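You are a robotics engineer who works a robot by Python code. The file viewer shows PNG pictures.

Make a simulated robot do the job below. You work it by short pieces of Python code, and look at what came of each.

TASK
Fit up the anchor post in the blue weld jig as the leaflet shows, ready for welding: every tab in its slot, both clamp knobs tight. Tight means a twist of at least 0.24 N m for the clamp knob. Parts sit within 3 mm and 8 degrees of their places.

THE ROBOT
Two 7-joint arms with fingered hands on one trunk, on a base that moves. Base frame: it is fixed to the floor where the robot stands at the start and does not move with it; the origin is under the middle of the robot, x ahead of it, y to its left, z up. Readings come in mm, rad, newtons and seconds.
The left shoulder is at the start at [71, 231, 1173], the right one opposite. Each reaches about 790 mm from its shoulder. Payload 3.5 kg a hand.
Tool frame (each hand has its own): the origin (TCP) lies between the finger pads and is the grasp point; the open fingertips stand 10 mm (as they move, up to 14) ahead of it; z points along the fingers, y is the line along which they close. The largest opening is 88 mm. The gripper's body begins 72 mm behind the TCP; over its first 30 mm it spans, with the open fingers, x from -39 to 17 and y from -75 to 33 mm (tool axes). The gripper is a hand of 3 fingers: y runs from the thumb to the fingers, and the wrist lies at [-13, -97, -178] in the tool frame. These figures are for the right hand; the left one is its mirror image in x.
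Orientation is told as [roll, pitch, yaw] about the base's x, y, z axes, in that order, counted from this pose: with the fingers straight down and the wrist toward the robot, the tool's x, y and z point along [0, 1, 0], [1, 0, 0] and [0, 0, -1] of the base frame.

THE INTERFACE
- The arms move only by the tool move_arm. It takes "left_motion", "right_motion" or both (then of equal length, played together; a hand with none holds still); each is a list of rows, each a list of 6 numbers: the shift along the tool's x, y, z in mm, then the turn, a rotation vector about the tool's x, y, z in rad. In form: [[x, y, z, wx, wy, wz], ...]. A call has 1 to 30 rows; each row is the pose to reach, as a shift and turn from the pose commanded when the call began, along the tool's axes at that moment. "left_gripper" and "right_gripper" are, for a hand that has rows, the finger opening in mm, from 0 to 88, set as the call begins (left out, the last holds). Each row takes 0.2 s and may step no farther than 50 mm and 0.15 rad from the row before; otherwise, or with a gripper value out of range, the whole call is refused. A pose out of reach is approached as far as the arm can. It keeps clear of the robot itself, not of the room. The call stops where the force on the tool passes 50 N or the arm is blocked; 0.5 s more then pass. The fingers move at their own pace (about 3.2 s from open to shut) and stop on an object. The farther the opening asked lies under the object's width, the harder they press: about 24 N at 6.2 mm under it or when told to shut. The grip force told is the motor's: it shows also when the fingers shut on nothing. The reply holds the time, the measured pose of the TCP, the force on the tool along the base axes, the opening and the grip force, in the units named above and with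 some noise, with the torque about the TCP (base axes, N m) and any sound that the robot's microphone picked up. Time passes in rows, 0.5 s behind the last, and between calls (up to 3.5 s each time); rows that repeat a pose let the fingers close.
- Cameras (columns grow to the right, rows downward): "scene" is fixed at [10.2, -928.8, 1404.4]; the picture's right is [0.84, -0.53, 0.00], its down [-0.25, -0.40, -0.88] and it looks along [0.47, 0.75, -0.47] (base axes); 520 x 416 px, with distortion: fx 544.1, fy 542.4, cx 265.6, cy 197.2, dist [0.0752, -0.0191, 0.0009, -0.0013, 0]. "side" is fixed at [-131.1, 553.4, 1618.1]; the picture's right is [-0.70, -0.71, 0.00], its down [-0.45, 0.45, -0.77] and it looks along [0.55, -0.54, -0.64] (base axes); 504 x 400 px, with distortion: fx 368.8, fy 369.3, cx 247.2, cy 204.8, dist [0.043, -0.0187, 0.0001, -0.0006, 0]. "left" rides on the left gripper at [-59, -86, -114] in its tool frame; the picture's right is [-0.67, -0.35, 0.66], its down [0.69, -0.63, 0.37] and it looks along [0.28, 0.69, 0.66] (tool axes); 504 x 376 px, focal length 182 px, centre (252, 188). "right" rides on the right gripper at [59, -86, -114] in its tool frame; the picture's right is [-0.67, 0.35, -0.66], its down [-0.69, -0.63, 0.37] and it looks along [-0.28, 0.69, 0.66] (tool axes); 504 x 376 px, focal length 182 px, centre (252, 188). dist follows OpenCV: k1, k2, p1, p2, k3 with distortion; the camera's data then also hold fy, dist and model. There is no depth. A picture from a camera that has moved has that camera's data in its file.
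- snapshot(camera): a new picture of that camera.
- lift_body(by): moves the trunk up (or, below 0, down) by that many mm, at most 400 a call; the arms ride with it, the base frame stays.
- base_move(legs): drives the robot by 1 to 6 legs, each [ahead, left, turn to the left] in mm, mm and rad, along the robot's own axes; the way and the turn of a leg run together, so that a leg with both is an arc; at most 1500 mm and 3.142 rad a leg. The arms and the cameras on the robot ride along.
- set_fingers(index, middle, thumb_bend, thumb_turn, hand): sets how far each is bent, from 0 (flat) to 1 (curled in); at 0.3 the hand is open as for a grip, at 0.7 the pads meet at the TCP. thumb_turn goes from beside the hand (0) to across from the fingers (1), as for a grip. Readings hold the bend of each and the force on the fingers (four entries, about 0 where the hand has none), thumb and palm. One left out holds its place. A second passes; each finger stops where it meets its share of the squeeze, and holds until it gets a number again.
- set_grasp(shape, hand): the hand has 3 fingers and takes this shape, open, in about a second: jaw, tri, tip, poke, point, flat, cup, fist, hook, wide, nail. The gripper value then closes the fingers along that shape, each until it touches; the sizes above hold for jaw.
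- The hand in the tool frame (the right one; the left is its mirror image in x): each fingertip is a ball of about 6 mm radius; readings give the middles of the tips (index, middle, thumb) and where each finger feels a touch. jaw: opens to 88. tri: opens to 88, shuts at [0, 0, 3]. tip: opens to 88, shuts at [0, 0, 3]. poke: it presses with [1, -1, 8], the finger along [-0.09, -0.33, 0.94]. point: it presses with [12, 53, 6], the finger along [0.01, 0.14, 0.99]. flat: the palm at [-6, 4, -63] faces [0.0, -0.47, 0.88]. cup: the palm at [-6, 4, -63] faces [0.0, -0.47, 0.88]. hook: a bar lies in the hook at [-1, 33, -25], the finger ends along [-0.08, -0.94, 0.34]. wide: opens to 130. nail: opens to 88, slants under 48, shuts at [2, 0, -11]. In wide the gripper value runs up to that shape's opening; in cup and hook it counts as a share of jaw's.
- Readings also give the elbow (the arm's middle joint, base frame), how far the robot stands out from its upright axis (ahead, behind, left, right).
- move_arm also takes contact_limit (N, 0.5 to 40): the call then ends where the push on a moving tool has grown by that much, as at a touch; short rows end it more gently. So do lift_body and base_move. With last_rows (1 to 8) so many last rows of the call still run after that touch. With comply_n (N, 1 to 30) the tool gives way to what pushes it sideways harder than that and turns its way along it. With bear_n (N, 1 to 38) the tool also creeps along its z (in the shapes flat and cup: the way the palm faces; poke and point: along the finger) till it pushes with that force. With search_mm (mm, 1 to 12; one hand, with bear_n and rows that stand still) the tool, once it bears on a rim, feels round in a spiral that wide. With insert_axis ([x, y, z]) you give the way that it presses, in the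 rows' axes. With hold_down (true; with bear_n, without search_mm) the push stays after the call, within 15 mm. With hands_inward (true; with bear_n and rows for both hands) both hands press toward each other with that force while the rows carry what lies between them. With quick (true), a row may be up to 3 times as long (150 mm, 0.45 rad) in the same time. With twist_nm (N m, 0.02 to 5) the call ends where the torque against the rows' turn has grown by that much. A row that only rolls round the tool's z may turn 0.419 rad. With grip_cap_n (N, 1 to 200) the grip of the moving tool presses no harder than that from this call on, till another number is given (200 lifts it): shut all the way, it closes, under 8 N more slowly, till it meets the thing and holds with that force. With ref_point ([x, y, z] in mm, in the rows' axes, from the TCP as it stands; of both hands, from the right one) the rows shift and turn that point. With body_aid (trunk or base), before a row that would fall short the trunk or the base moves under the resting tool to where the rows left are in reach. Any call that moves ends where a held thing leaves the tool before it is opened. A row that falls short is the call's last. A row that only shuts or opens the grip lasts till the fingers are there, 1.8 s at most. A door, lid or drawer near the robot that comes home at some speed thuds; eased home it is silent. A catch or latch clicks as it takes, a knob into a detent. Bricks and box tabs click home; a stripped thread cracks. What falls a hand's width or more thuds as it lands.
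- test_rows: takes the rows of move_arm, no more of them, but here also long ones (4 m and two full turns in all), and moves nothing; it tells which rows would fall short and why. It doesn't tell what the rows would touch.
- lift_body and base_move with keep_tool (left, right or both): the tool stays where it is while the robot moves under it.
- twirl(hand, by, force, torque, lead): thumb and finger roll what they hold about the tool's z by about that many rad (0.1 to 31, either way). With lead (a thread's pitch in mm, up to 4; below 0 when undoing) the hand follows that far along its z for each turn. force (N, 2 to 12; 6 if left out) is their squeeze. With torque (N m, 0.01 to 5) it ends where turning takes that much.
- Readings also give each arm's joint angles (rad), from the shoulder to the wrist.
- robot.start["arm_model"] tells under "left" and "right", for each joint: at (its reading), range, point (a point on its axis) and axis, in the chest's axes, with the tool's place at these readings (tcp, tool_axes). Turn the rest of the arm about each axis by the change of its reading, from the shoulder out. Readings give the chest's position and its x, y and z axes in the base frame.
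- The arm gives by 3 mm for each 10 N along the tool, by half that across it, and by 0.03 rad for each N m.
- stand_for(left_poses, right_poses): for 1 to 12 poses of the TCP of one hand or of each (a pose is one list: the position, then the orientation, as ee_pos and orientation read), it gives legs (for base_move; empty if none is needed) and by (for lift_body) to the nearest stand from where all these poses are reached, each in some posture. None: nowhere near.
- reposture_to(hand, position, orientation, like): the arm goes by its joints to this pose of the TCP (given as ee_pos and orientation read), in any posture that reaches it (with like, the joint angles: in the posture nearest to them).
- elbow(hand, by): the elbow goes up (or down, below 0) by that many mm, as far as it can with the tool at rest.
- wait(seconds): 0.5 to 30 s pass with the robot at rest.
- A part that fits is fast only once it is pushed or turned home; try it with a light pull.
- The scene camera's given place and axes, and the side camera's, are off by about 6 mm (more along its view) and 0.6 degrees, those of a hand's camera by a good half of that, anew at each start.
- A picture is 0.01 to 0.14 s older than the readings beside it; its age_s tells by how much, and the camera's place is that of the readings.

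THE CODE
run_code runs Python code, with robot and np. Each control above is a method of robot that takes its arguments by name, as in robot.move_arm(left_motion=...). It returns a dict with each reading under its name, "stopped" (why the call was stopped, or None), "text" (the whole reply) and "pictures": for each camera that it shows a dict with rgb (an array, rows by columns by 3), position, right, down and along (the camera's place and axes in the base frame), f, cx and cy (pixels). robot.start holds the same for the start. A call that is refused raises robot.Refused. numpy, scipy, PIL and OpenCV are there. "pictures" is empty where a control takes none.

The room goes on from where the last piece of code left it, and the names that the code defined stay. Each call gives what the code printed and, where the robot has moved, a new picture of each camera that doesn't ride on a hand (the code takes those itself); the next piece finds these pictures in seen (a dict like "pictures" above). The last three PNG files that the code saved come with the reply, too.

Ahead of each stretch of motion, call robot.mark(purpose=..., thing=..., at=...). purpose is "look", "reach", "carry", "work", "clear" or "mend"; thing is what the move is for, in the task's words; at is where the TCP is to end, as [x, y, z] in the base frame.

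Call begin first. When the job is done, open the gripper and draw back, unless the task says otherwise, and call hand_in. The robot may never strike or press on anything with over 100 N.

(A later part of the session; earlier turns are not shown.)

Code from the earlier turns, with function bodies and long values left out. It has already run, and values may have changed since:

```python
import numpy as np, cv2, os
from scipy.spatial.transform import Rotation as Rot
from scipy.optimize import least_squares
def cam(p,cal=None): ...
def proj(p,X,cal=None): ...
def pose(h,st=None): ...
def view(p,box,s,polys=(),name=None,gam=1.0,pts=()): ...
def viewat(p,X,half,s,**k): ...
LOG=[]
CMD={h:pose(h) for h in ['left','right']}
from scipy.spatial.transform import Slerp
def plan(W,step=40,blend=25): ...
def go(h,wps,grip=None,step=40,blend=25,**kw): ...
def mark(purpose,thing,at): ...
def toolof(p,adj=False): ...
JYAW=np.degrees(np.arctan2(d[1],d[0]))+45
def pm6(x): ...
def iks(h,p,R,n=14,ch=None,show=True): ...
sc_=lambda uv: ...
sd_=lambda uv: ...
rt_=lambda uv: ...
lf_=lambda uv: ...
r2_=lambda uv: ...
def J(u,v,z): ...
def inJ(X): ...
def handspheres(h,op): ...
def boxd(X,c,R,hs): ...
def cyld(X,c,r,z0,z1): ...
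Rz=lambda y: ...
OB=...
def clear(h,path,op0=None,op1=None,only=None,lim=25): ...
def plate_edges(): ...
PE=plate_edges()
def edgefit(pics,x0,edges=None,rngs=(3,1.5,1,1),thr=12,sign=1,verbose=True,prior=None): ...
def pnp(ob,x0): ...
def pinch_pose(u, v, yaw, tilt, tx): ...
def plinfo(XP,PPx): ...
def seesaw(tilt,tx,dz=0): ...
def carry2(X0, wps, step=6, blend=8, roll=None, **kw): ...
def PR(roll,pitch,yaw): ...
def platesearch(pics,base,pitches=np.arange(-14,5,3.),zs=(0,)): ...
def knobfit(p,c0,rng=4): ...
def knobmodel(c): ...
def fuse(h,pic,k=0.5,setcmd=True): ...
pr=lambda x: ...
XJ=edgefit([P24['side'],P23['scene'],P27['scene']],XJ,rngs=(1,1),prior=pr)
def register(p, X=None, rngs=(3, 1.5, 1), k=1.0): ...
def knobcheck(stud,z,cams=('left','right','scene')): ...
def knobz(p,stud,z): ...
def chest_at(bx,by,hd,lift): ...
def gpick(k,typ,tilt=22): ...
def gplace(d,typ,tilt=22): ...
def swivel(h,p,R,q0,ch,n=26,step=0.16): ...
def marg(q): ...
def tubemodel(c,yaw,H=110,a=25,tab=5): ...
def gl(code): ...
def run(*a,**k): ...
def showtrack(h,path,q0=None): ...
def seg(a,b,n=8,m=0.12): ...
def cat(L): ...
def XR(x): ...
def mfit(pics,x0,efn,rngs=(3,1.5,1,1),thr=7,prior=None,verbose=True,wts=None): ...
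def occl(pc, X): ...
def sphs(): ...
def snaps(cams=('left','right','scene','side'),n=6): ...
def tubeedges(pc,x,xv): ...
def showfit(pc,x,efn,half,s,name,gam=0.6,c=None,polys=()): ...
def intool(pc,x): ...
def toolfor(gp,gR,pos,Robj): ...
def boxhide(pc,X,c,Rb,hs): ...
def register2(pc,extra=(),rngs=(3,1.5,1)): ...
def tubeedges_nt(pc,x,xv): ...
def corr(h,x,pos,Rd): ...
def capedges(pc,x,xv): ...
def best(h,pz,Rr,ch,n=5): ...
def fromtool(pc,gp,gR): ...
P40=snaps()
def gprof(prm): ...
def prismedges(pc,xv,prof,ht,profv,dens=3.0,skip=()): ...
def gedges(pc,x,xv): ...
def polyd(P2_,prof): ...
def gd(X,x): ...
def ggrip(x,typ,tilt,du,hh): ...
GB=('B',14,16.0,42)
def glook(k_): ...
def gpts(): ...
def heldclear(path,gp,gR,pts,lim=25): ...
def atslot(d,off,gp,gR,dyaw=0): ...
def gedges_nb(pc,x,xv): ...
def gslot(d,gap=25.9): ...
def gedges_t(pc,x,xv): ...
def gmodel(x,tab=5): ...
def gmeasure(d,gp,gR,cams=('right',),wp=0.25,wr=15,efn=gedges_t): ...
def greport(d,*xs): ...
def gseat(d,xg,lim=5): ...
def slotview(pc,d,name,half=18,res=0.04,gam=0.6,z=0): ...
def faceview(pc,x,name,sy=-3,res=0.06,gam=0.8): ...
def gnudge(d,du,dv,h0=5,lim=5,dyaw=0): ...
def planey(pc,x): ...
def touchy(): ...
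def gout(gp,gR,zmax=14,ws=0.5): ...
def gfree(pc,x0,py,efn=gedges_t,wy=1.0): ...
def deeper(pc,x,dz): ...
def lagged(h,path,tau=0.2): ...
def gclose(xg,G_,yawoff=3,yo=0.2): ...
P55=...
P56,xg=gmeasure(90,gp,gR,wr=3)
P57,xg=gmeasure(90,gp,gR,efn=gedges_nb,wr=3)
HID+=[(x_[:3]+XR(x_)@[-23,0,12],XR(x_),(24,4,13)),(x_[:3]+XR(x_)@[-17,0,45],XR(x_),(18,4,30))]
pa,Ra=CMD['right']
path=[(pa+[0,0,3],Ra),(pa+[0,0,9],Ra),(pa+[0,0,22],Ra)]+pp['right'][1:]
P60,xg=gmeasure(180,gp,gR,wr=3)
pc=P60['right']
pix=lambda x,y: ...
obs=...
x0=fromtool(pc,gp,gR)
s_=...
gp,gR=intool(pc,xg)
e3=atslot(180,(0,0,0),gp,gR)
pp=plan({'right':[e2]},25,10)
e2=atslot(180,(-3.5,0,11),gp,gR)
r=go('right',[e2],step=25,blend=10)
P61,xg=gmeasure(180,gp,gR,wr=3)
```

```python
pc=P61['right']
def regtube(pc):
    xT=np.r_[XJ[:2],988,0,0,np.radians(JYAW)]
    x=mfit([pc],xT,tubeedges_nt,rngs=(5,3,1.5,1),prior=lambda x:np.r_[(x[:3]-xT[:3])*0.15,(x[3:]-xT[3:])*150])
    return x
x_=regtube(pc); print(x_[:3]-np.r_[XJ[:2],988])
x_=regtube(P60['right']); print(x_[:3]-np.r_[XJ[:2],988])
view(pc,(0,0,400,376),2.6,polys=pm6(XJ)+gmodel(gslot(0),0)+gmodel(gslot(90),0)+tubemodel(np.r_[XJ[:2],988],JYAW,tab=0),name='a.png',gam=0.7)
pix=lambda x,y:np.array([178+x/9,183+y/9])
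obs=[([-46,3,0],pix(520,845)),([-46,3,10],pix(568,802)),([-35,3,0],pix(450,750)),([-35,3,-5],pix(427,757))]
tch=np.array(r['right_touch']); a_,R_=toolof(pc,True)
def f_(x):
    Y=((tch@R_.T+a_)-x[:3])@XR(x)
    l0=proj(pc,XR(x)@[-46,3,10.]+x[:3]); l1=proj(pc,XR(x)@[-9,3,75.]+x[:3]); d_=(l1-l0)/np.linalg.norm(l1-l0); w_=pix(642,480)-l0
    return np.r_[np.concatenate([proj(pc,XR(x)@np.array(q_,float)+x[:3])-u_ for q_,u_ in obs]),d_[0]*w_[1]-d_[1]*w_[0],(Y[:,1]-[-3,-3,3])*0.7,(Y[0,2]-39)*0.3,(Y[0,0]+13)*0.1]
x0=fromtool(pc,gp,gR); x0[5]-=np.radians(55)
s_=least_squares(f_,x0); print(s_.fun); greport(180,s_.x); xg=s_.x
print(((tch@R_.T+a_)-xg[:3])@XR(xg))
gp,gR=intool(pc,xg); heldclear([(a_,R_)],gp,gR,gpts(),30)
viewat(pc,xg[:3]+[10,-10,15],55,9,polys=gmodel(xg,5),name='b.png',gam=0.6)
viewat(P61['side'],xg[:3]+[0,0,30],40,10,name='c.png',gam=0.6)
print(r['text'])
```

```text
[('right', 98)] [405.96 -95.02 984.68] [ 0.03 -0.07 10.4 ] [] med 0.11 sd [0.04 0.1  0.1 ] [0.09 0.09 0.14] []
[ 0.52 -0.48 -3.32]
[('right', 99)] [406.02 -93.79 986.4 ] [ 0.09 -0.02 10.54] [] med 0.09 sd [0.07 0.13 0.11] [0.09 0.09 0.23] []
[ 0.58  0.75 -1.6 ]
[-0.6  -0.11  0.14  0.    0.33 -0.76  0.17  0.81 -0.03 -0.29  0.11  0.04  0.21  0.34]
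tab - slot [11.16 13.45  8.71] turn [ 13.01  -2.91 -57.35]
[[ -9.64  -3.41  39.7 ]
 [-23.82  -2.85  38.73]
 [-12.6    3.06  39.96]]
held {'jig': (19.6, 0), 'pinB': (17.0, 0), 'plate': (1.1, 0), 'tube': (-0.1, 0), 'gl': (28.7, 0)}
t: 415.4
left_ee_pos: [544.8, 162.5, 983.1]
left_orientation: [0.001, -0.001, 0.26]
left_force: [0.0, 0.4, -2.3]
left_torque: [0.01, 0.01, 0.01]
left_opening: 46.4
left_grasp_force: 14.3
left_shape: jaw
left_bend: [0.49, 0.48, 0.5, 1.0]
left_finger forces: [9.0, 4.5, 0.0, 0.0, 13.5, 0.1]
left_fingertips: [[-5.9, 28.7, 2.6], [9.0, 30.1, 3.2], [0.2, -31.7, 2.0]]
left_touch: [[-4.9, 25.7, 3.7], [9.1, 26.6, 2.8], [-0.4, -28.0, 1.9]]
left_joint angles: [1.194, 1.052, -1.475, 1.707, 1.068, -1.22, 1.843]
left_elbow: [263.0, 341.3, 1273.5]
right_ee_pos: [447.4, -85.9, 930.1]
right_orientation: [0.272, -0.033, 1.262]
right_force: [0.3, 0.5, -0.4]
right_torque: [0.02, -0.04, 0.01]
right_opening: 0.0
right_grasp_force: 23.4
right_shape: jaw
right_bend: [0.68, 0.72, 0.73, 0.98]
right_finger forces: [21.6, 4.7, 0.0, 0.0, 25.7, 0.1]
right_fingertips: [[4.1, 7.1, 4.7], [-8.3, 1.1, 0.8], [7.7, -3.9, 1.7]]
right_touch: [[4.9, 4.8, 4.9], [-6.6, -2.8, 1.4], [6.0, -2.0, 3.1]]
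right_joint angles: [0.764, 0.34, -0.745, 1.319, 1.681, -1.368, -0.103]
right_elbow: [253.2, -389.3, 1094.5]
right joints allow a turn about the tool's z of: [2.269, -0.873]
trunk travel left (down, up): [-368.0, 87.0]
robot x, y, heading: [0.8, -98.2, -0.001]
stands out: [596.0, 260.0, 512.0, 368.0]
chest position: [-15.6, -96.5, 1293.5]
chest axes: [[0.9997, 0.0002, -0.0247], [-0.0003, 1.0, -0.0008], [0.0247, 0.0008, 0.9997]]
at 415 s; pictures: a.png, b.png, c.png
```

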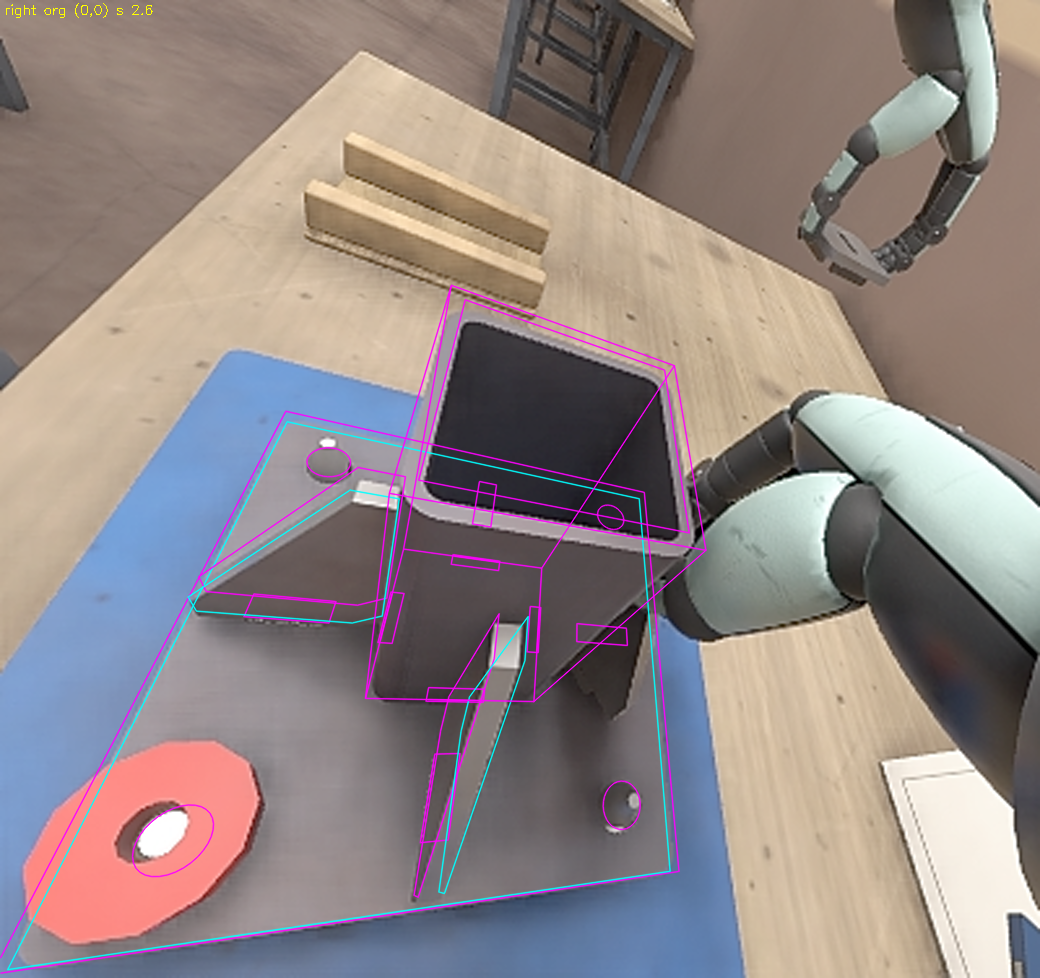

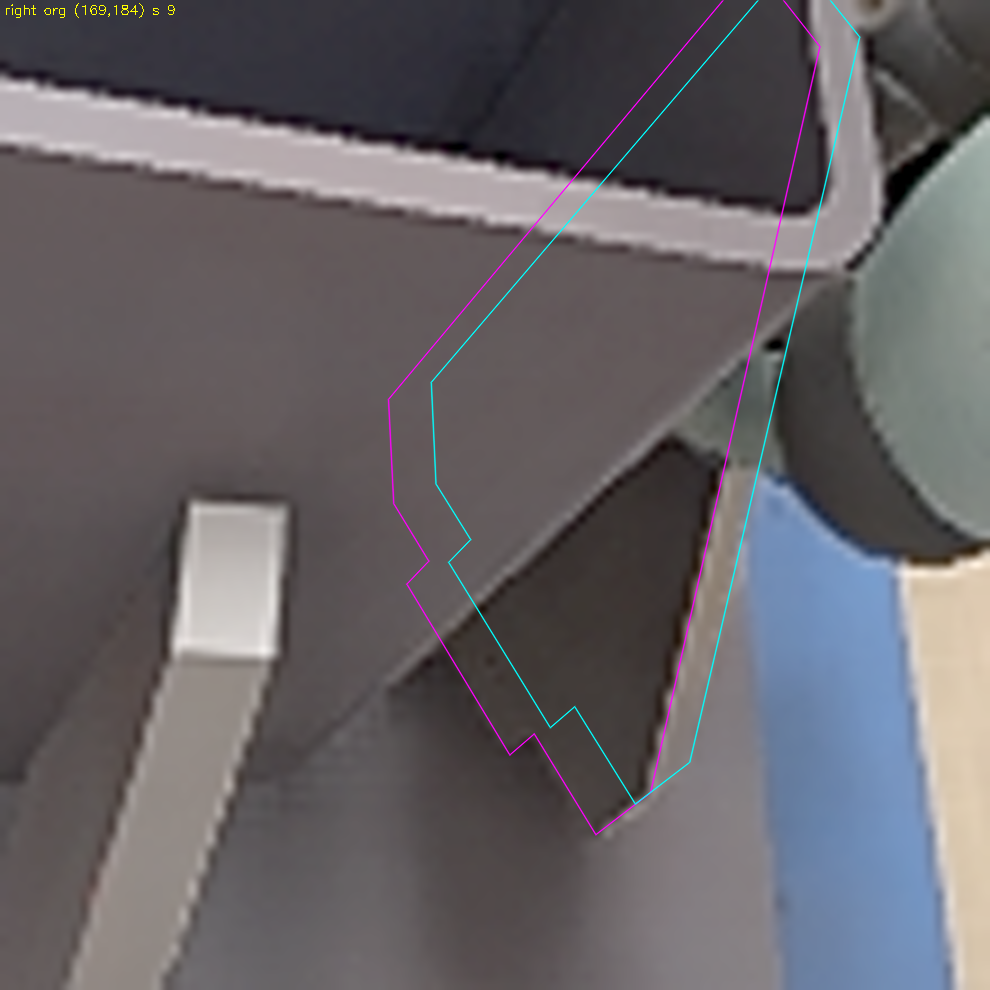

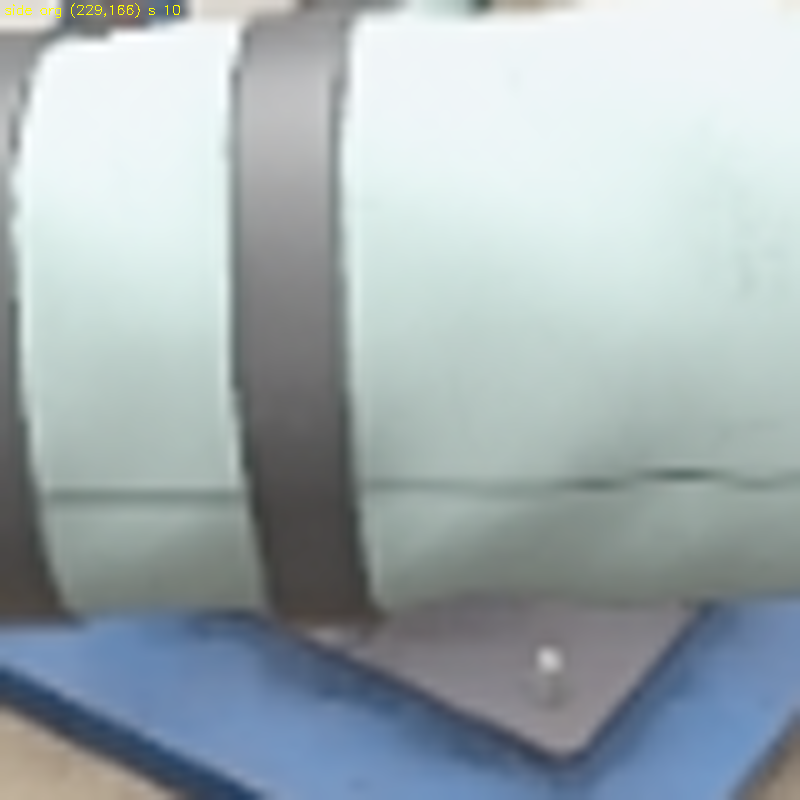

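```python
for L_ in LOG:
    if L_['t']>355 and L_.get('right_touch'): print(L_['t'],L_['right_bend'],L_['right_finger forces'],L_['right_grasp_force'],L_['right_fingertips'])
XTT=np.r_[XJ[:2],988,0,0,np.radians(JYAW)]
def asmedges(pc,x,xv):
    Q1,T1=tubeedges_nt(pc,x,xv); Q1=Q1+[0,0,0]
    X1=Q1@XR(xv).T+xv[:3]; ok=np.ones(len(Q1),bool)
    for b in HID[3:]+pc.get('extra',[]): ok&=~boxhide(pc,X1,*b)
    Q2=PE[0]-[0,0,110]; T2=np.cross(PE[1],[0,0,1.]); X2=Q2@XR(xv).T+xv[:3]; ok2=np.ones(len(Q2),bool)
    for b in HID+pc.get('extra',[]): ok2&=~boxhide(pc,X2+[0,0,0.3],b[0],b[1],np.array(b[2])+0.6)
    t=XR(xv).T@(cam(pc)[1]-xv[:3])
    return cat([(Q1[ok],T1[ok]),(Q2[ok2],T2[ok2])])
def register3(pc,extra=()):
    pc['extra']=list(extra)
    x=mfit([pc],XTT,asmedges,rngs=(6,3,1.5,1),prior=lambda x:np.r_[(x[:3]-XTT[:3])*0.15,(x[3:]-XTT[3:])*150],verbose=False)
    D=Rot.from_euler('xyz',XTT[3:])*Rot.from_euler('xyz',x[3:]).inv(); Rr,t=cam(pc)
    adj=pc.get('adj',np.zeros(6)); dt=XTT[:3]+D.apply(t-x[:3])-t
    pc['adj']=np.r_[adj[:3]+dt,(D*Rot.from_rotvec(adj[3:])).as_rotvec()]
    print('register3',pc['name'],XTT[:3]-x[:3],np.degrees(D.as_rotvec()),'TCP',toolof(pc,True)[0])
for D_ in (P56,P57,P60,P61): register3(D_['right'])
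xg=fromtool(P61['right'],gp,gR); greport(180,xg); heldclear([toolof(P61['right'],True)],gp,gR,gpts(),30); clear('right',[toolof(P61['right'],True)],0,0)
a_,R_=toolof(P61['right'],True); print('tube corner in tool',R_.T@(XTT[:3]+XR(XTT)@[23,-23,0]-a_))
```

```text
356.2 [0.7, 0.7, 0.68, 1.0] [2.1, 2.2, 0.0, 0.0, 4.0, 0.0] 14.8 [[4.5, 4.9, 3.5], [-9.7, 5.5, 2.9], [-0.3, -10.6, 2.9]]
357.0 [0.7, 0.71, 0.69, 1.0] [12.7, 9.5, 0.1, 0.0, 22.3, 0.0] 24.1 [[4.7, 4.6, 2.6], [-9.5, 3.8, 3.0], [1.4, -7.5, 2.1]]
358.3 [0.7, 0.7, 0.69, 1.0] [12.9, 9.4, 0.1, 0.0, 22.3, 0.0] 24.1 [[4.7, 4.6, 2.6], [-9.4, 3.7, 4.5], [1.4, -7.5, 2.1]]
361.8 [0.7, 0.71, 0.69, 1.0] [13.4, 10.5, 0.1, 0.0, 23.9, 0.1] 23.7 [[6.5, 5.3, 3.1], [-8.5, 4.7, 2.7], [1.4, -7.5, 2.1]]
363.6 [0.7, 0.71, 0.69, 1.0] [13.6, 11.2, 0.0, 0.0, 24.7, 0.0] 24.3 [[6.5, 5.3, 3.1], [-9.1, 3.0, 2.8], [-0.2, -7.7, 1.6]]
366.2 [0.7, 0.71, 0.69, 1.0] [13.1, 11.0, 0.0, 0.0, 23.9, 0.0] 24.2 [[4.9, 4.4, 2.6], [-9.1, 3.0, 2.8], [-0.2, -7.7, 1.6]]
372.8 [0.69, 0.7, 0.7, 1.0] [14.9, 8.9, 0.1, 0.0, 23.5, 0.1] 23.7 [[6.1, 6.8, 4.0], [-8.0, 5.5, 2.8], [0.5, -5.7, 1.4]]
374.3 [0.68, 0.7, 0.7, 1.0] [15.7, 7.9, 0.1, 0.0, 23.6, 0.1] 23.8 [[5.4, 6.2, 4.1], [-9.2, 6.9, 3.7], [-0.6, -6.5, 2.3]]
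379.3 [0.7, 0.7, 0.71, 1.0] [15.0, 7.5, 0.0, 0.0, 22.4, 0.0] 23.7 [[5.4, 6.2, 4.1], [-9.2, 6.9, 3.7], [0.4, -6.0, 3.2]]
382.2 [0.7, 0.7, 0.71, 1.0] [14.9, 7.6, 0.0, 0.0, 22.8, 0.0] 24.0 [[5.4, 6.2, 4.1], [-9.2, 6.9, 3.7], [0.5, -6.9, 2.8]]
390.3 [0.68, 0.7, 0.7, 1.0] [15.6, 7.5, 0.1, 0.1, 22.7, 0.1] 23.7 [[4.8, 4.9, 4.3], [-8.8, 6.3, 2.9], [-1.5, -6.4, 3.3]]
391.8 [0.69, 0.7, 0.69, 1.0] [16.2, 8.0, 0.1, 0.0, 24.3, 0.1] 23.4 [[4.3, 4.0, 4.0], [-10.1, 6.0, 3.9], [-1.1, -7.0, 2.1]]
396.0 [0.7, 0.7, 0.69, 1.0] [16.2, 8.1, 0.0, 0.0, 24.4, 0.1] 23.6 [[4.3, 4.0, 4.0], [-10.1, 6.0, 3.9], [-1.1, -7.0, 2.1]]
398.3 [0.7, 0.7, 0.69, 1.0] [16.9, 8.6, 0.0, 0.0, 24.7, 0.0] 23.8 [[4.3, 4.0, 4.0], [-10.1, 6.0, 3.9], [-1.1, -7.0, 2.1]]
405.7 [0.7, 0.69, 0.7, 1.0] [14.7, 8.3, 0.0, 0.0, 22.9, 0.0] 24.0 [[6.3, 6.1, 4.0], [-9.1, 7.6, 2.9], [-0.1, -5.3, 2.7]]
412.9 [0.71, 0.67, 0.7, 1.0] [15.4, 12.0, 0.1, 0.0, 27.4, 0.0] 23.8 [[5.3, 2.3, 3.8], [-7.8, 9.4, 4.5], [-5.2, -6.5, 2.6]]
415.4 [0.68, 0.72, 0.73, 0.98] [21.6, 4.7, 0.0, 0.0, 25.7, 0.1] 23.4 [[4.1, 7.1, 4.7], [-8.3, 1.1, 0.8], [7.7, -3.9, 1.7]]
register3 right [-0.99  0.56  1.66] [-0.02  0.04 -0.35] TCP [ 413.05 -138.49  929.69]
register3 right [-0.9   1.14  1.14] [ 0.07  0.08 -0.45] TCP [ 411.78 -135.9   918.71]
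register3 right [-0.62 -0.73  1.58] [-0.08 -0.07  0.  ] TCP [452.34 -87.76 931.6 ]
register3 right [-0.52  0.49  3.32] [-0.07  0.05 -0.09] TCP [447.17 -85.84 930.27]
tab - slot [11.72 13.04 11.99] turn [ 13.09  -2.95 -57.44]
held {'jig': (22.9, 0), 'pinB': (17.5, 0), 'plate': (4.4, 0), 'tube': (-0.6, 0), 'gl': (28.1, 0)}
right {'tube': (3.8, 0, [1.0, -14.0, -10.0])}
tube corner in tool [ 21.54 -28.69 -54.86]
at 415 s; pictures: none, as the robot has not moved
```

```python
def gmeasure(d,gp,gR,cams=('right',),wp=0.25,wr=3,efn=gedges_t,search=False):
    D=snaps(('right','scene','side')); pc=D['right']; fuse('right',pc,setcmd=False)
    x0=fromtool(pc,gp,gR)
    register3(pc,[(x0[:3]+XR(x0)@[-23,0,12],XR(x0),(23,3,17)),(x0[:3]+XR(x0)@[-17,0,50],XR(x0),(17,3,25))])
    x0=fromtool(pc,gp,gR)
    def ef(pc,x,xv):
        Q_,T_=efn(pc,x,xv); ok=~boxhide(pc,Q_@XR(xv).T+xv[:3],XTT[:3]-[0,0,55],XR(XTT),(24.6,24.6,55.5)); return Q_[ok],T_[ok]
    x_=mfit([D[c] for c in cams],x0,ef,rngs=(6,4,3,2,1.5,1,1) if search else (2,1.5,1,1),thr=5,prior=lambda x:np.r_[(x[:3]+XR(x)@[-15,0,39]-x0[:3]-XR(x0)@[-15,0,39])*wp,(x[3:6]-x0[3:6])*wr])
    greport(d,x_,x0)
    showfit(pc,x_,ef,55,9,'a.png',0.7,c=gslot(d)[:3]+XR(gslot(d))@[-20,0,15],polys=pm6(XJ)); showfit(D['scene'],x_,efn,36,13,'b.png',0.6,polys=pm6(XJ))
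    return D,x_
pa,Ra=CMD['right']; xs_=gslot(180)
pn,Rn=ggrip(xs_,*GB); pn=pn+XR(xs_)@[-9,0,10]
path=[(pa+(pn-pa)*s1_,Slerp([0,1],Rot.from_matrix([Ra,Rn]))(s2_).as_matrix()) for s1_,s2_ in zip([.25,.55,.8,.95,1,1,1,1,1,1],[0.01,.06,.16,.3,.46,.62,.77,.89,.97,1])]
clear('right',path,0,0)
mark('mend','fourth tall gusset',pn)
r=run({'right':path},grip_cap_n=12)
print(r.get('right_touch'),r['right_bend'])
pz,Rr=ggrip(np.zeros(6),*GB); gp,gR=-Rr.T@pz,Rr.T
P62,xg=gmeasure(180,gp,gR,search=True)
```

```text
right {'tube': (6.0, 0, [1.0, -14.0, -10.0])}
t 417.6 stopped: None {'left_touch': [[-5.1, 25.8, 3.6], [10.1, 25.1, 1.8], [-0.1, -27.4, 2.3]], 'right_touch': [[5.4, 3.4, 3.2], [-8.9, 2.1, 2.7], [-1.4, -4.4, 2.6]], "right joints allow a turn about the tool's z of": [2.793, -0.349]}
  right pos [454.8, -85.2, 929.0] ori [ 14.15   0.   100.04] F [-0.6, -0.4, -1.2] T [0.0, -0.02, 0.02] open 0.0 grip 11.8
     q [0.958, 0.201, -0.752, 0.923, 1.974, -1.703, -0.539] elbow [289.3, -332.8, 1132.8] tips [[4.7, 6.4, 3.8], [-8.8, 5.6, 3.5], [-0.6, -7.8, 2.4]] ff [7.9, 4.0, 0.0, 0.0, 11.9, 0.1]
   err right [-0.72  0.2  -0.99] [-0.47  2.61 -5.25]
[[5.4, 3.4, 3.2], [-8.9, 2.1, 2.7], [-1.4, -4.4, 2.6]] [0.7, 0.7, 0.7, 1.0]
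register3 right [ 0.53 -1.02  0.37] [-0.06  0.01 -0.01] TCP [455.61 -86.17 930.29]
[('right', 50)] [441.94 -89.85 888.21] [   1.31   -1.92 -173.4 ] [] med 0.09 sd [0.2  0.65 0.86] [0.39 0.23 0.85] []
tab - slot [-10.77   3.57   9.38] turn [ 1.25 -1.96 -3.72]
tab - slot [-8.86  0.87 10.27] turn [ 0.05 -0.14 -0.31]
at 418 s; pictures: scene, side, a.png, b.png
```

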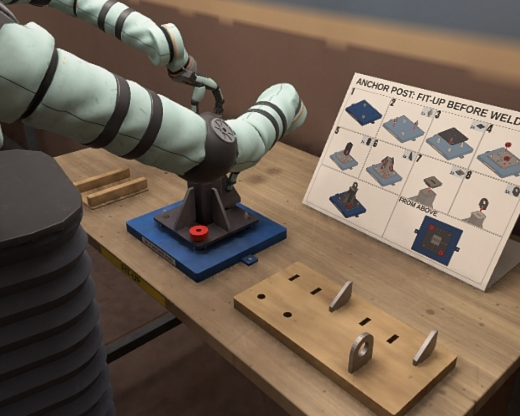

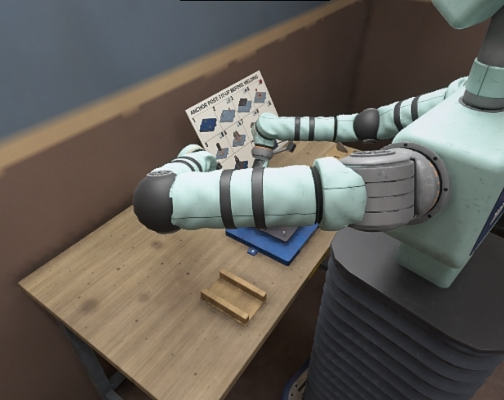

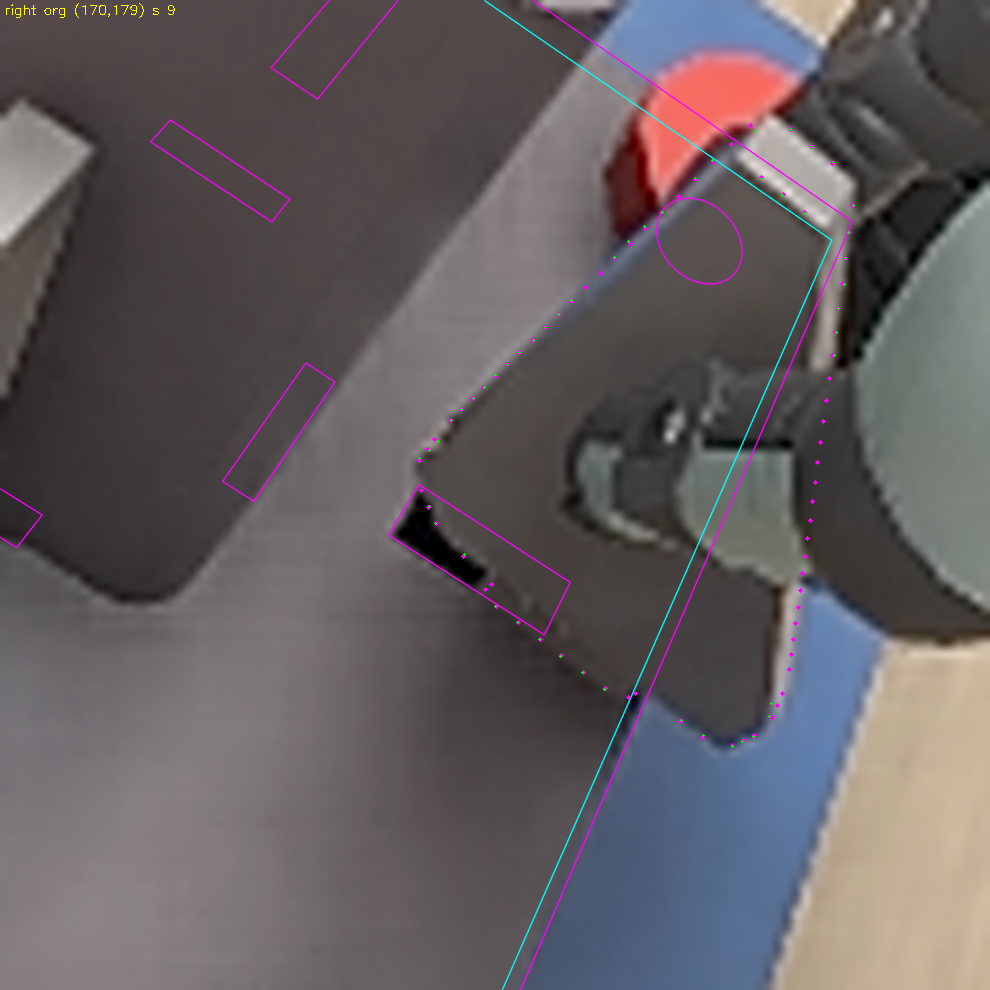

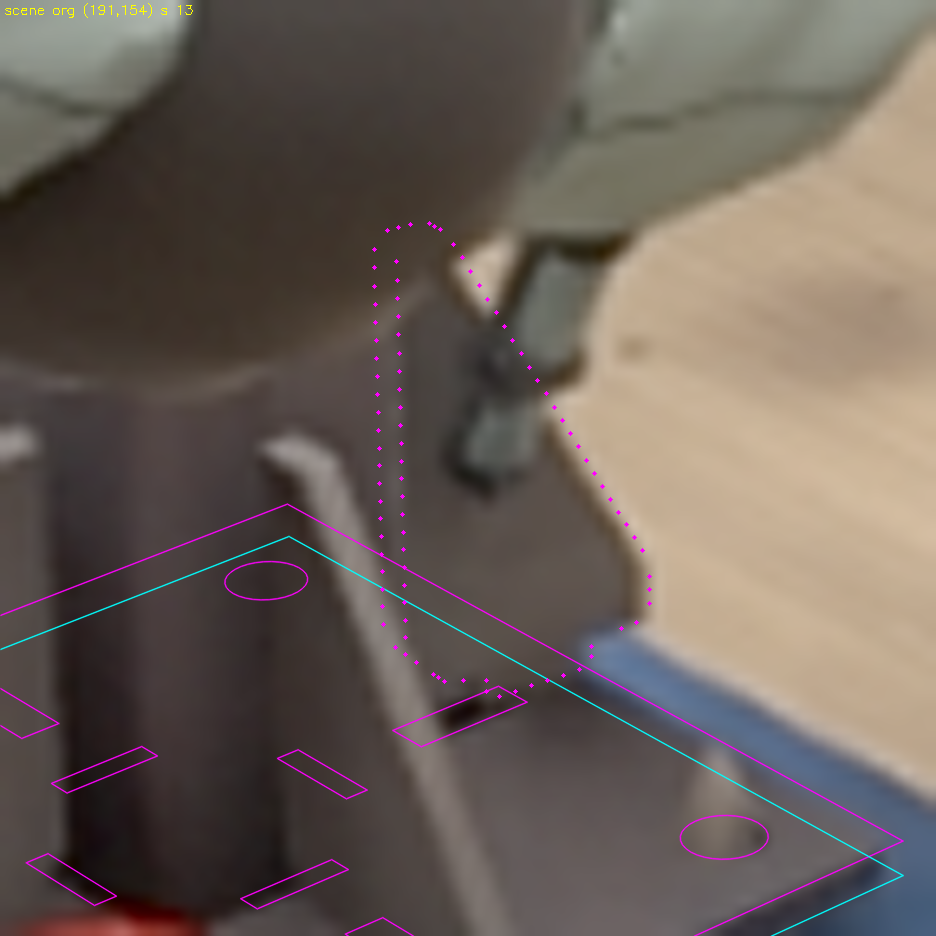

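```python
gp,gR=intool(P62['right'],xg); print(planey(P62['right'],xg))
e2=corr('right',xg,xs_[:3]+XR(xs_)@[-2.5,0,8.5],XR(xs_))
mark('carry','fourth tall gusset',atslot(180,(0,0,0),gp,gR)[0])
r=go('right',[e2],step=10,blend=5)
print(r.get('right_touch'))
P63,xg=gmeasure(180,gp,gR); print(planey(P63['right'],xg))
slotview(P63['right'],180,'c.png',gam=1.0)
```

```text
-1.1339993451014294
t 419.1 stopped: None {'left_touch': [[-5.4, 26.6, 2.8], [8.9, 26.0, 3.6], [-0.1, -29.0, 2.7]], 'right_touch': [[4.5, 3.2, 3.7], [-7.8, 1.3, 3.1], [-0.9, -4.9, 3.0]], "right joints allow a turn about the tool's z of": [2.618, -0.349]}
  right pos [446.5, -85.4, 929.1] ori [ 12.03  -1.26 103.93] F [-0.1, -0.4, -1.1] T [0.0, 0.05, 0.01] open 0.0 grip 12.0
     q [0.927, 0.216, -0.754, 0.993, 1.979, -1.719, -0.576] elbow [283.6, -343.9, 1126.7] tips [[3.7, 6.1, 3.1], [-8.8, 5.6, 3.5], [-0.6, -7.8, 2.4]] ff [8.2, 3.4, 0.0, 0.0, 11.7, 0.0]
   err right [ 1.07 -0.09  0.32] [ 1.19  0.85 -2.46]
[[4.5, 3.2, 3.7], [-7.8, 1.3, 3.1], [-0.9, -4.9, 3.0]]
register3 right [ 0.02 -0.75  0.23] [-0.08 -0.    0.01] TCP [445.34 -86.07 929.59]
[('right', 34)] [431.4  -89.42 887.75] [  -0.48   -1.76 -170.75] [] med 0.10 sd [0.32 0.8  1.17] [0.49 0.26 0.97] []
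tab - slot [-0.54  0.1   8.99] turn [-0.5  -1.76 -1.09]
tab - slot [-2.33 -0.18  9.04] turn [-0.1   0.06  0.23]
-1.4156494069720411
at 419 s; pictures: scene, side, a.png, b.png, c.png
```

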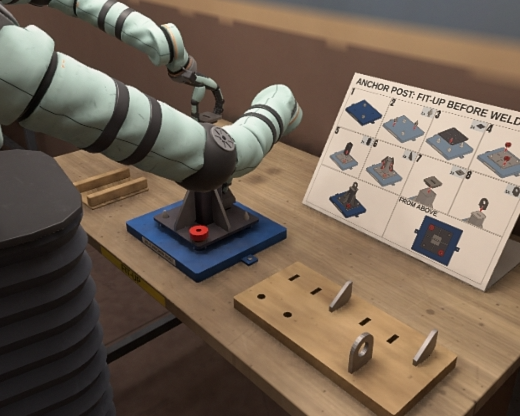

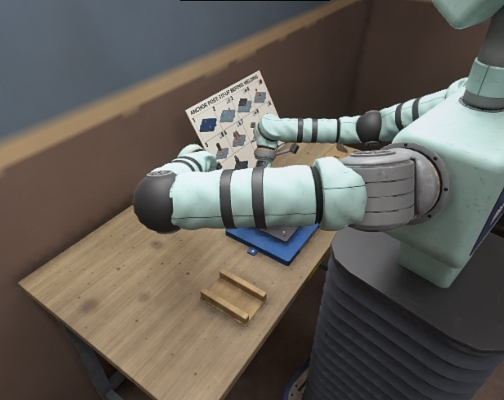

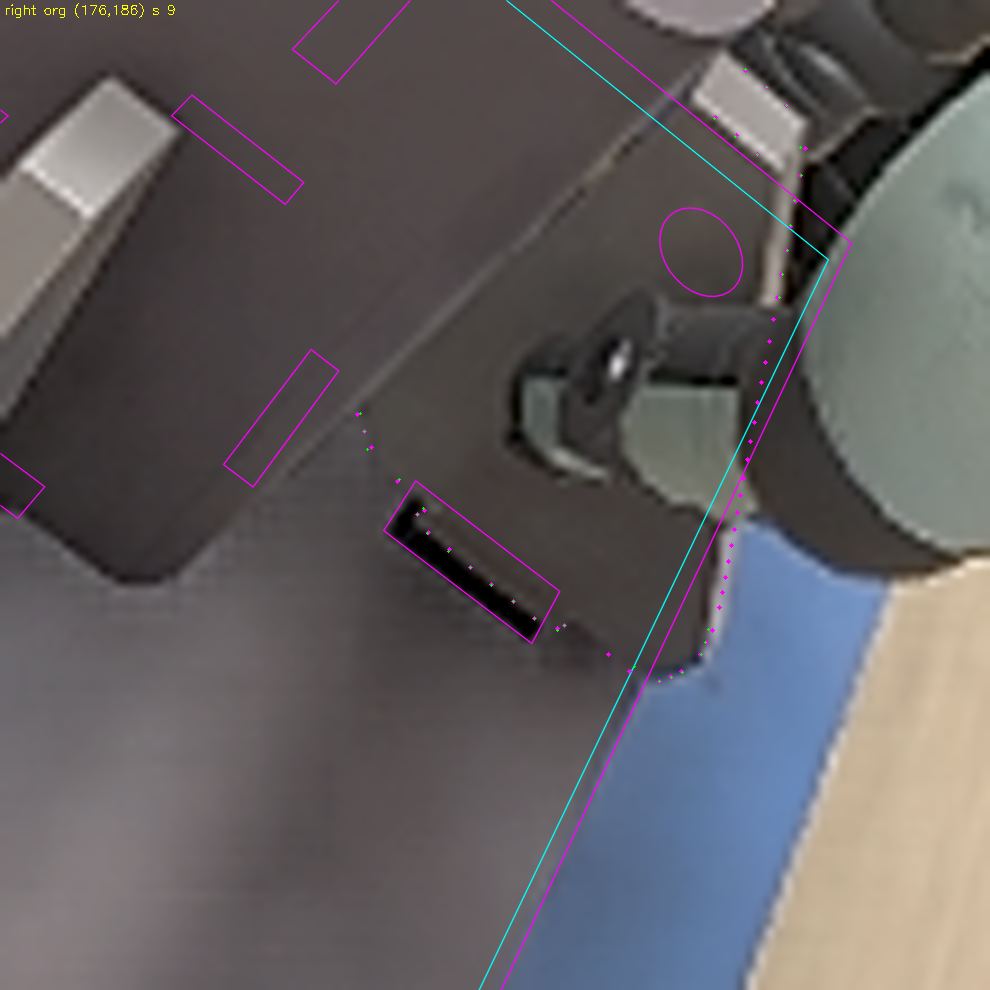

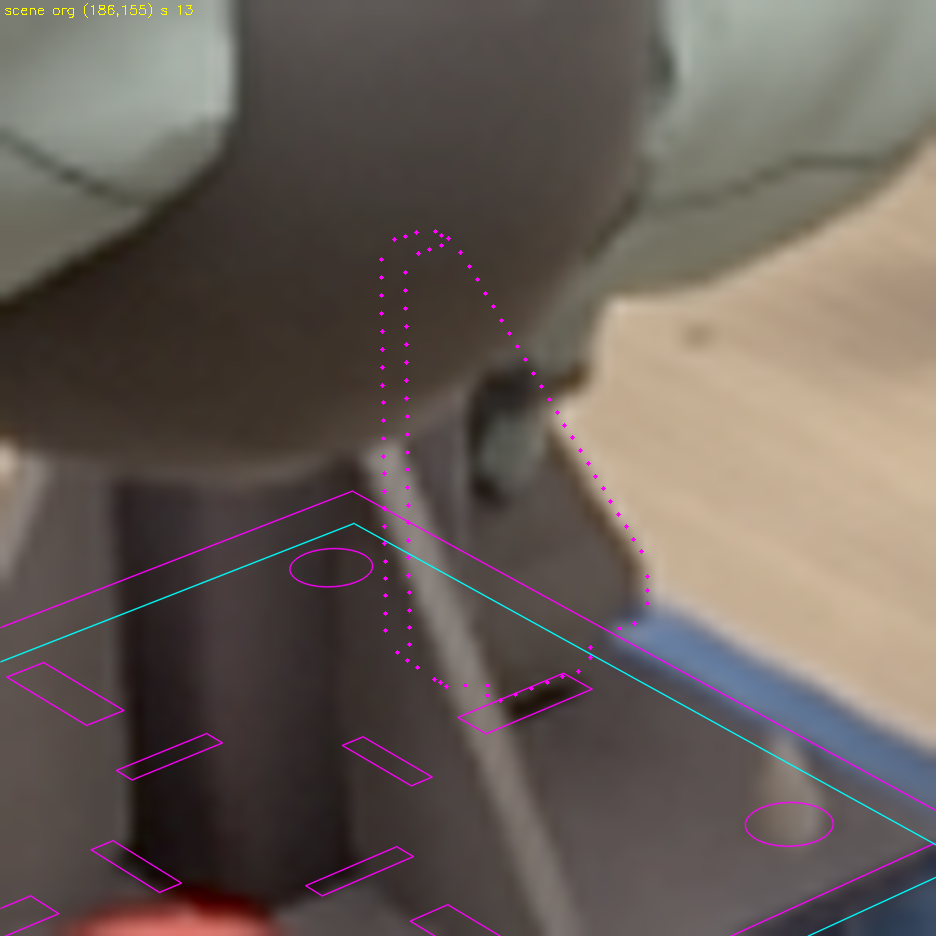

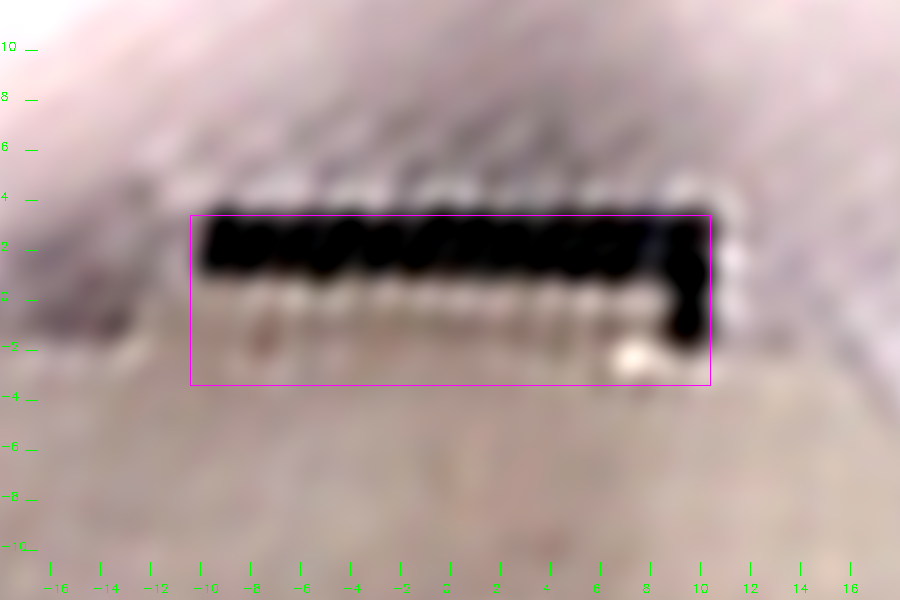

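```python
gp,gR=intool(P63['right'],xg)
pa,Ra=CMD['right']; Re=Rz(0.8)@Ra; pe=pa+XR(xs_)@[0.6,0.1,-9.0]
print('expected',pose('right')[0]+pe-pa)
r=run({'right':[(pe+[0,0,dz],Re) for dz in (7.5,5.8,4.3,2.8,1.3,0,-1,-2,-3)]},contact_limit=4)
P64,xg=gmeasure(180,gp,gR,efn=gedges_nb,wr=10)
slotview(P64['right'],180,'c.png',gam=1.0)
```

```text
expected [445.93 -85.61 920.1 ]
t 421.2 stopped: stopped in row 8 (right hand): the force on the tool changed by as much as was asked; the commanded pose now lies on the row's line, as far along as the tool got {'left_touch': [[-4.5, 25.9, 3.0], [8.8, 26.1, 3.7], [-1.1, -27.7, 1.7]], 'right_touch': [[5.6, 2.5, 2.5], [-8.9, 1.7, 3.4], [0.0, -3.8, 3.4]], "right joints allow a turn about the tool's z of": [2.618, -0.349], 'stopped in row 8 (right hand)': "the force on the tool changed by as much as was asked; the commanded pose now lies on the row's line, as far along as the tool got"}
  right pos [444.8, -86.2, 921.1] ori [ 11.92  -0.92 104.79] F [-0.8, 0.1, 0.9] T [-0.01, 0.01, 0.02] open 0.0 grip 11.7
     q [0.929, 0.201, -0.756, 0.956, 1.969, -1.717, -0.611] elbow [282.8, -336.0, 1124.0] tips [[3.7, 6.1, 3.1], [-9.0, 5.7, 2.1], [0.8, -7.9, 3.4]] ff [8.2, 3.6, 0.1, 0.1, 11.8, 0.0]
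register3 right [ 0.43 -0.38  0.39] [-0.14  0.09 -0.1 ] TCP [445.13 -86.64 921.79]
[('right', 24)] [431.26 -90.64 879.54] [   0.68   -0.46 -169.95] [] med 0.18 sd [0.61 0.89 1.45] [0.8  0.42 1.11] []
tab - slot [-0.2   0.93  1.35] turn [ 0.68 -0.47 -0.28]
tab - slot [-0.31  0.79  1.22] turn [-0.08 -1.66 -0.33]
at 421 s; pictures: scene, side, a.png, b.png, c.png
```

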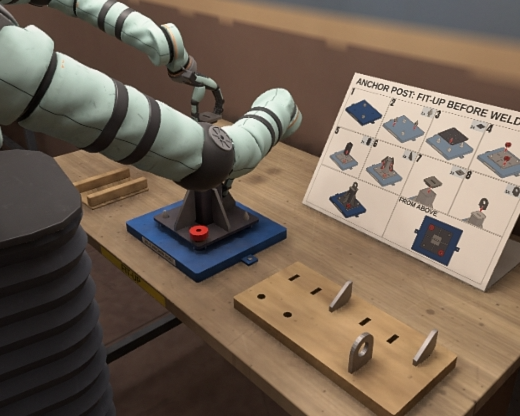

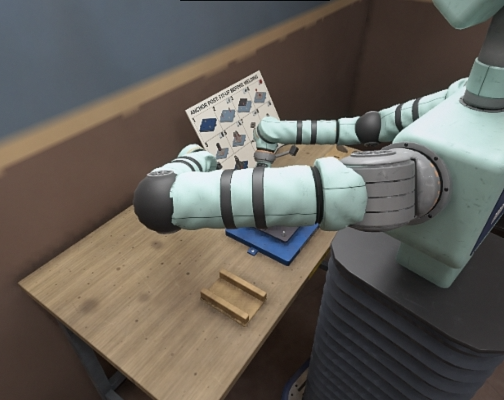

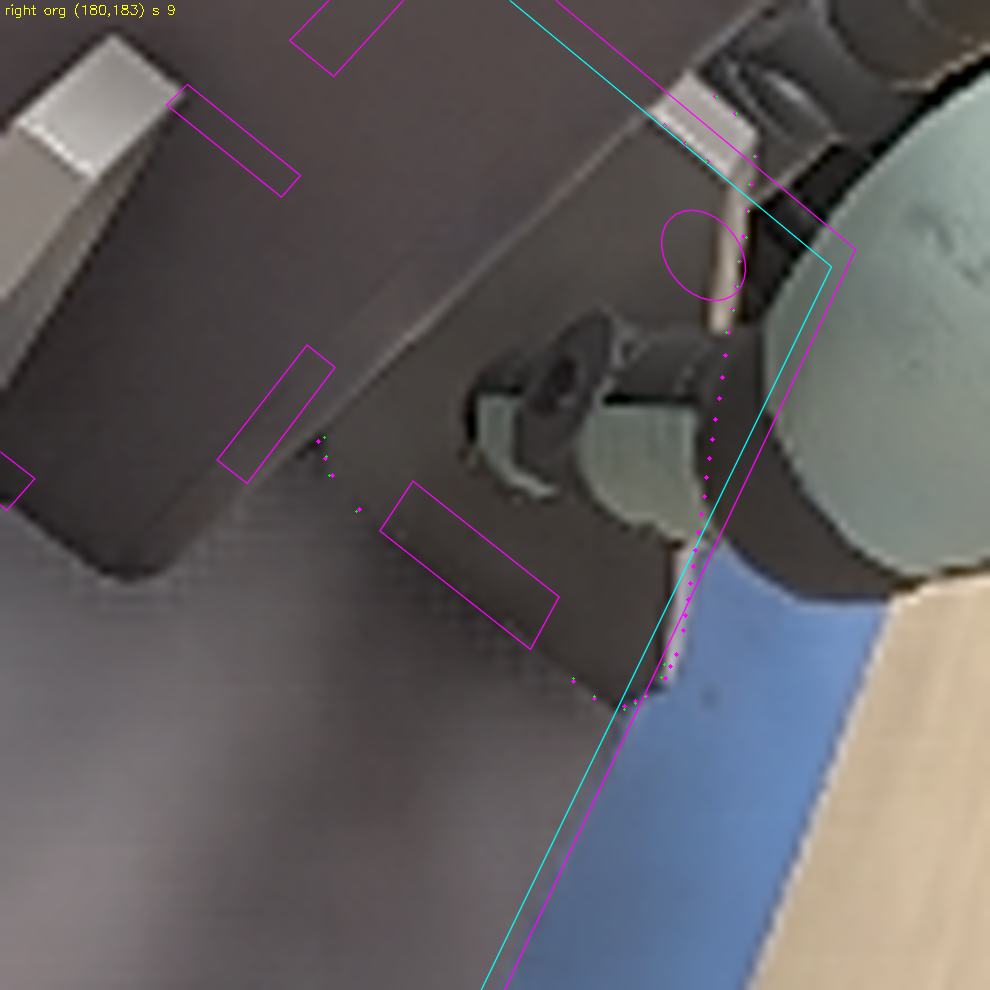

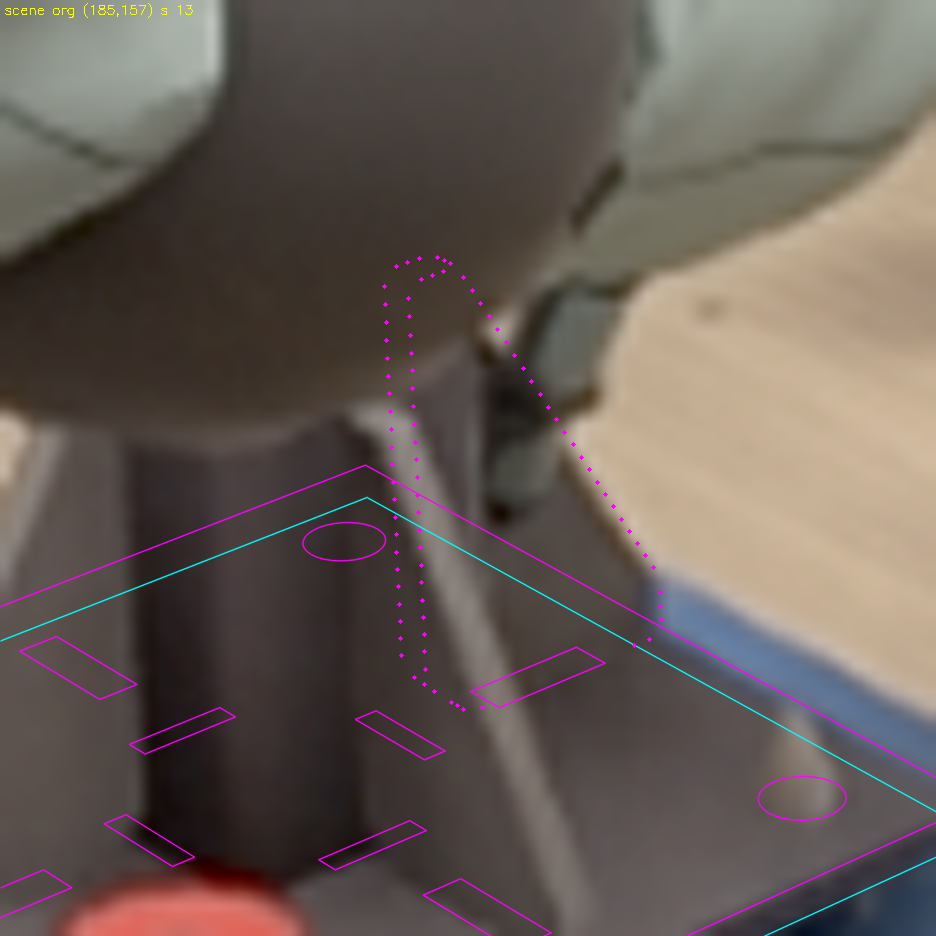

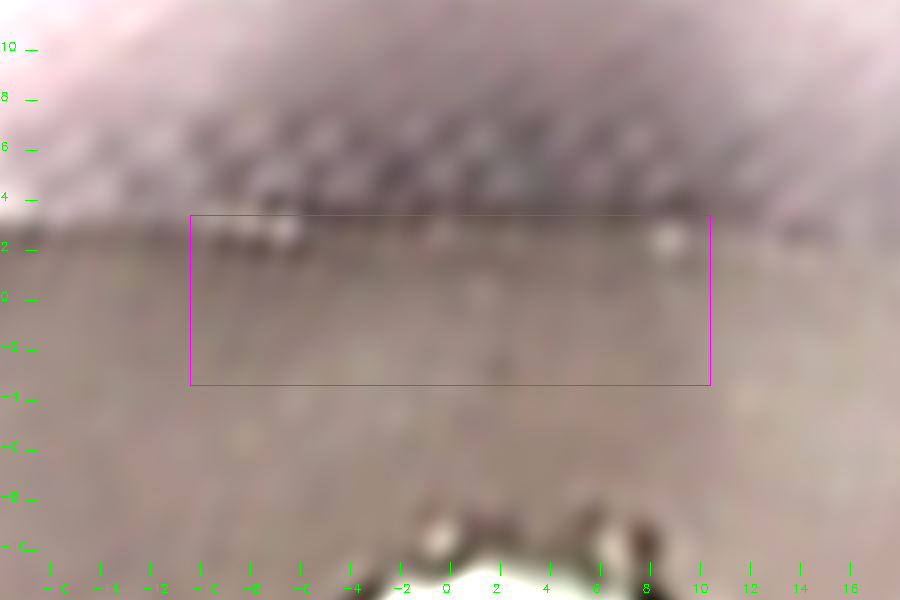

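```python
OB['gf']=lambda X:gd(X,gslot(180))
x_=gslot(180); HID+=[(x_[:3]+XR(x_)@[-23,0,12],XR(x_),(24,4,13)),(x_[:3]+XR(x_)@[-17,0,45],XR(x_),(18,4,30))]
EP=[20.0,32.0,10.0,4.0]  # half width (= top radius), centre height, hole radius, half thickness
def eprof(prm):
    a,hc,rh,ht=prm; an=np.linspace(0,np.pi,13)
    return np.vstack([[[a,0]],np.c_[a*np.cos(an),hc+a*np.sin(an)],[[-a,0]]]),ht
def emodel(x,tab=0):
    prm=list(x[6:])+EP[len(x)-6:]; prof,ht=eprof(prm)
    if tab: prof=np.vstack([prof,[[-12,0],[-12,-tab],[12,-tab],[12,0]]])
    pr_=np.vstack([prof,prof[:1]]); an=np.linspace(0,2*np.pi,37); ho=np.c_[prm[2]*np.cos(an),prm[1]+prm[2]*np.sin(an)]
    return [(np.c_[c_[:,0],np.full(len(c_),s*ht),c_[:,1]]@XR(x).T+x[:3],0 if s>0 else 2) for s in (1,-1) for c_ in (pr_,ho)]
xe=np.r_[425,-520,859.7,0,0,np.radians(10.35),EP]
viewat(P64['scene'],xe[:3]+[0,0,25],36,13,polys=emodel(xe),name='a.png',gam=0.7)
viewat(P40['right'],xe[:3]+[0,0,25],55,8,polys=emodel(xe),name='b.png',gam=0.7)
viewat(P55['right'],xe[:3]+[0,0,25],55,8,polys=emodel(xe),name='c.png',gam=0.7)
```

```text
at 421 s; pictures: a.png, b.png, c.png
```

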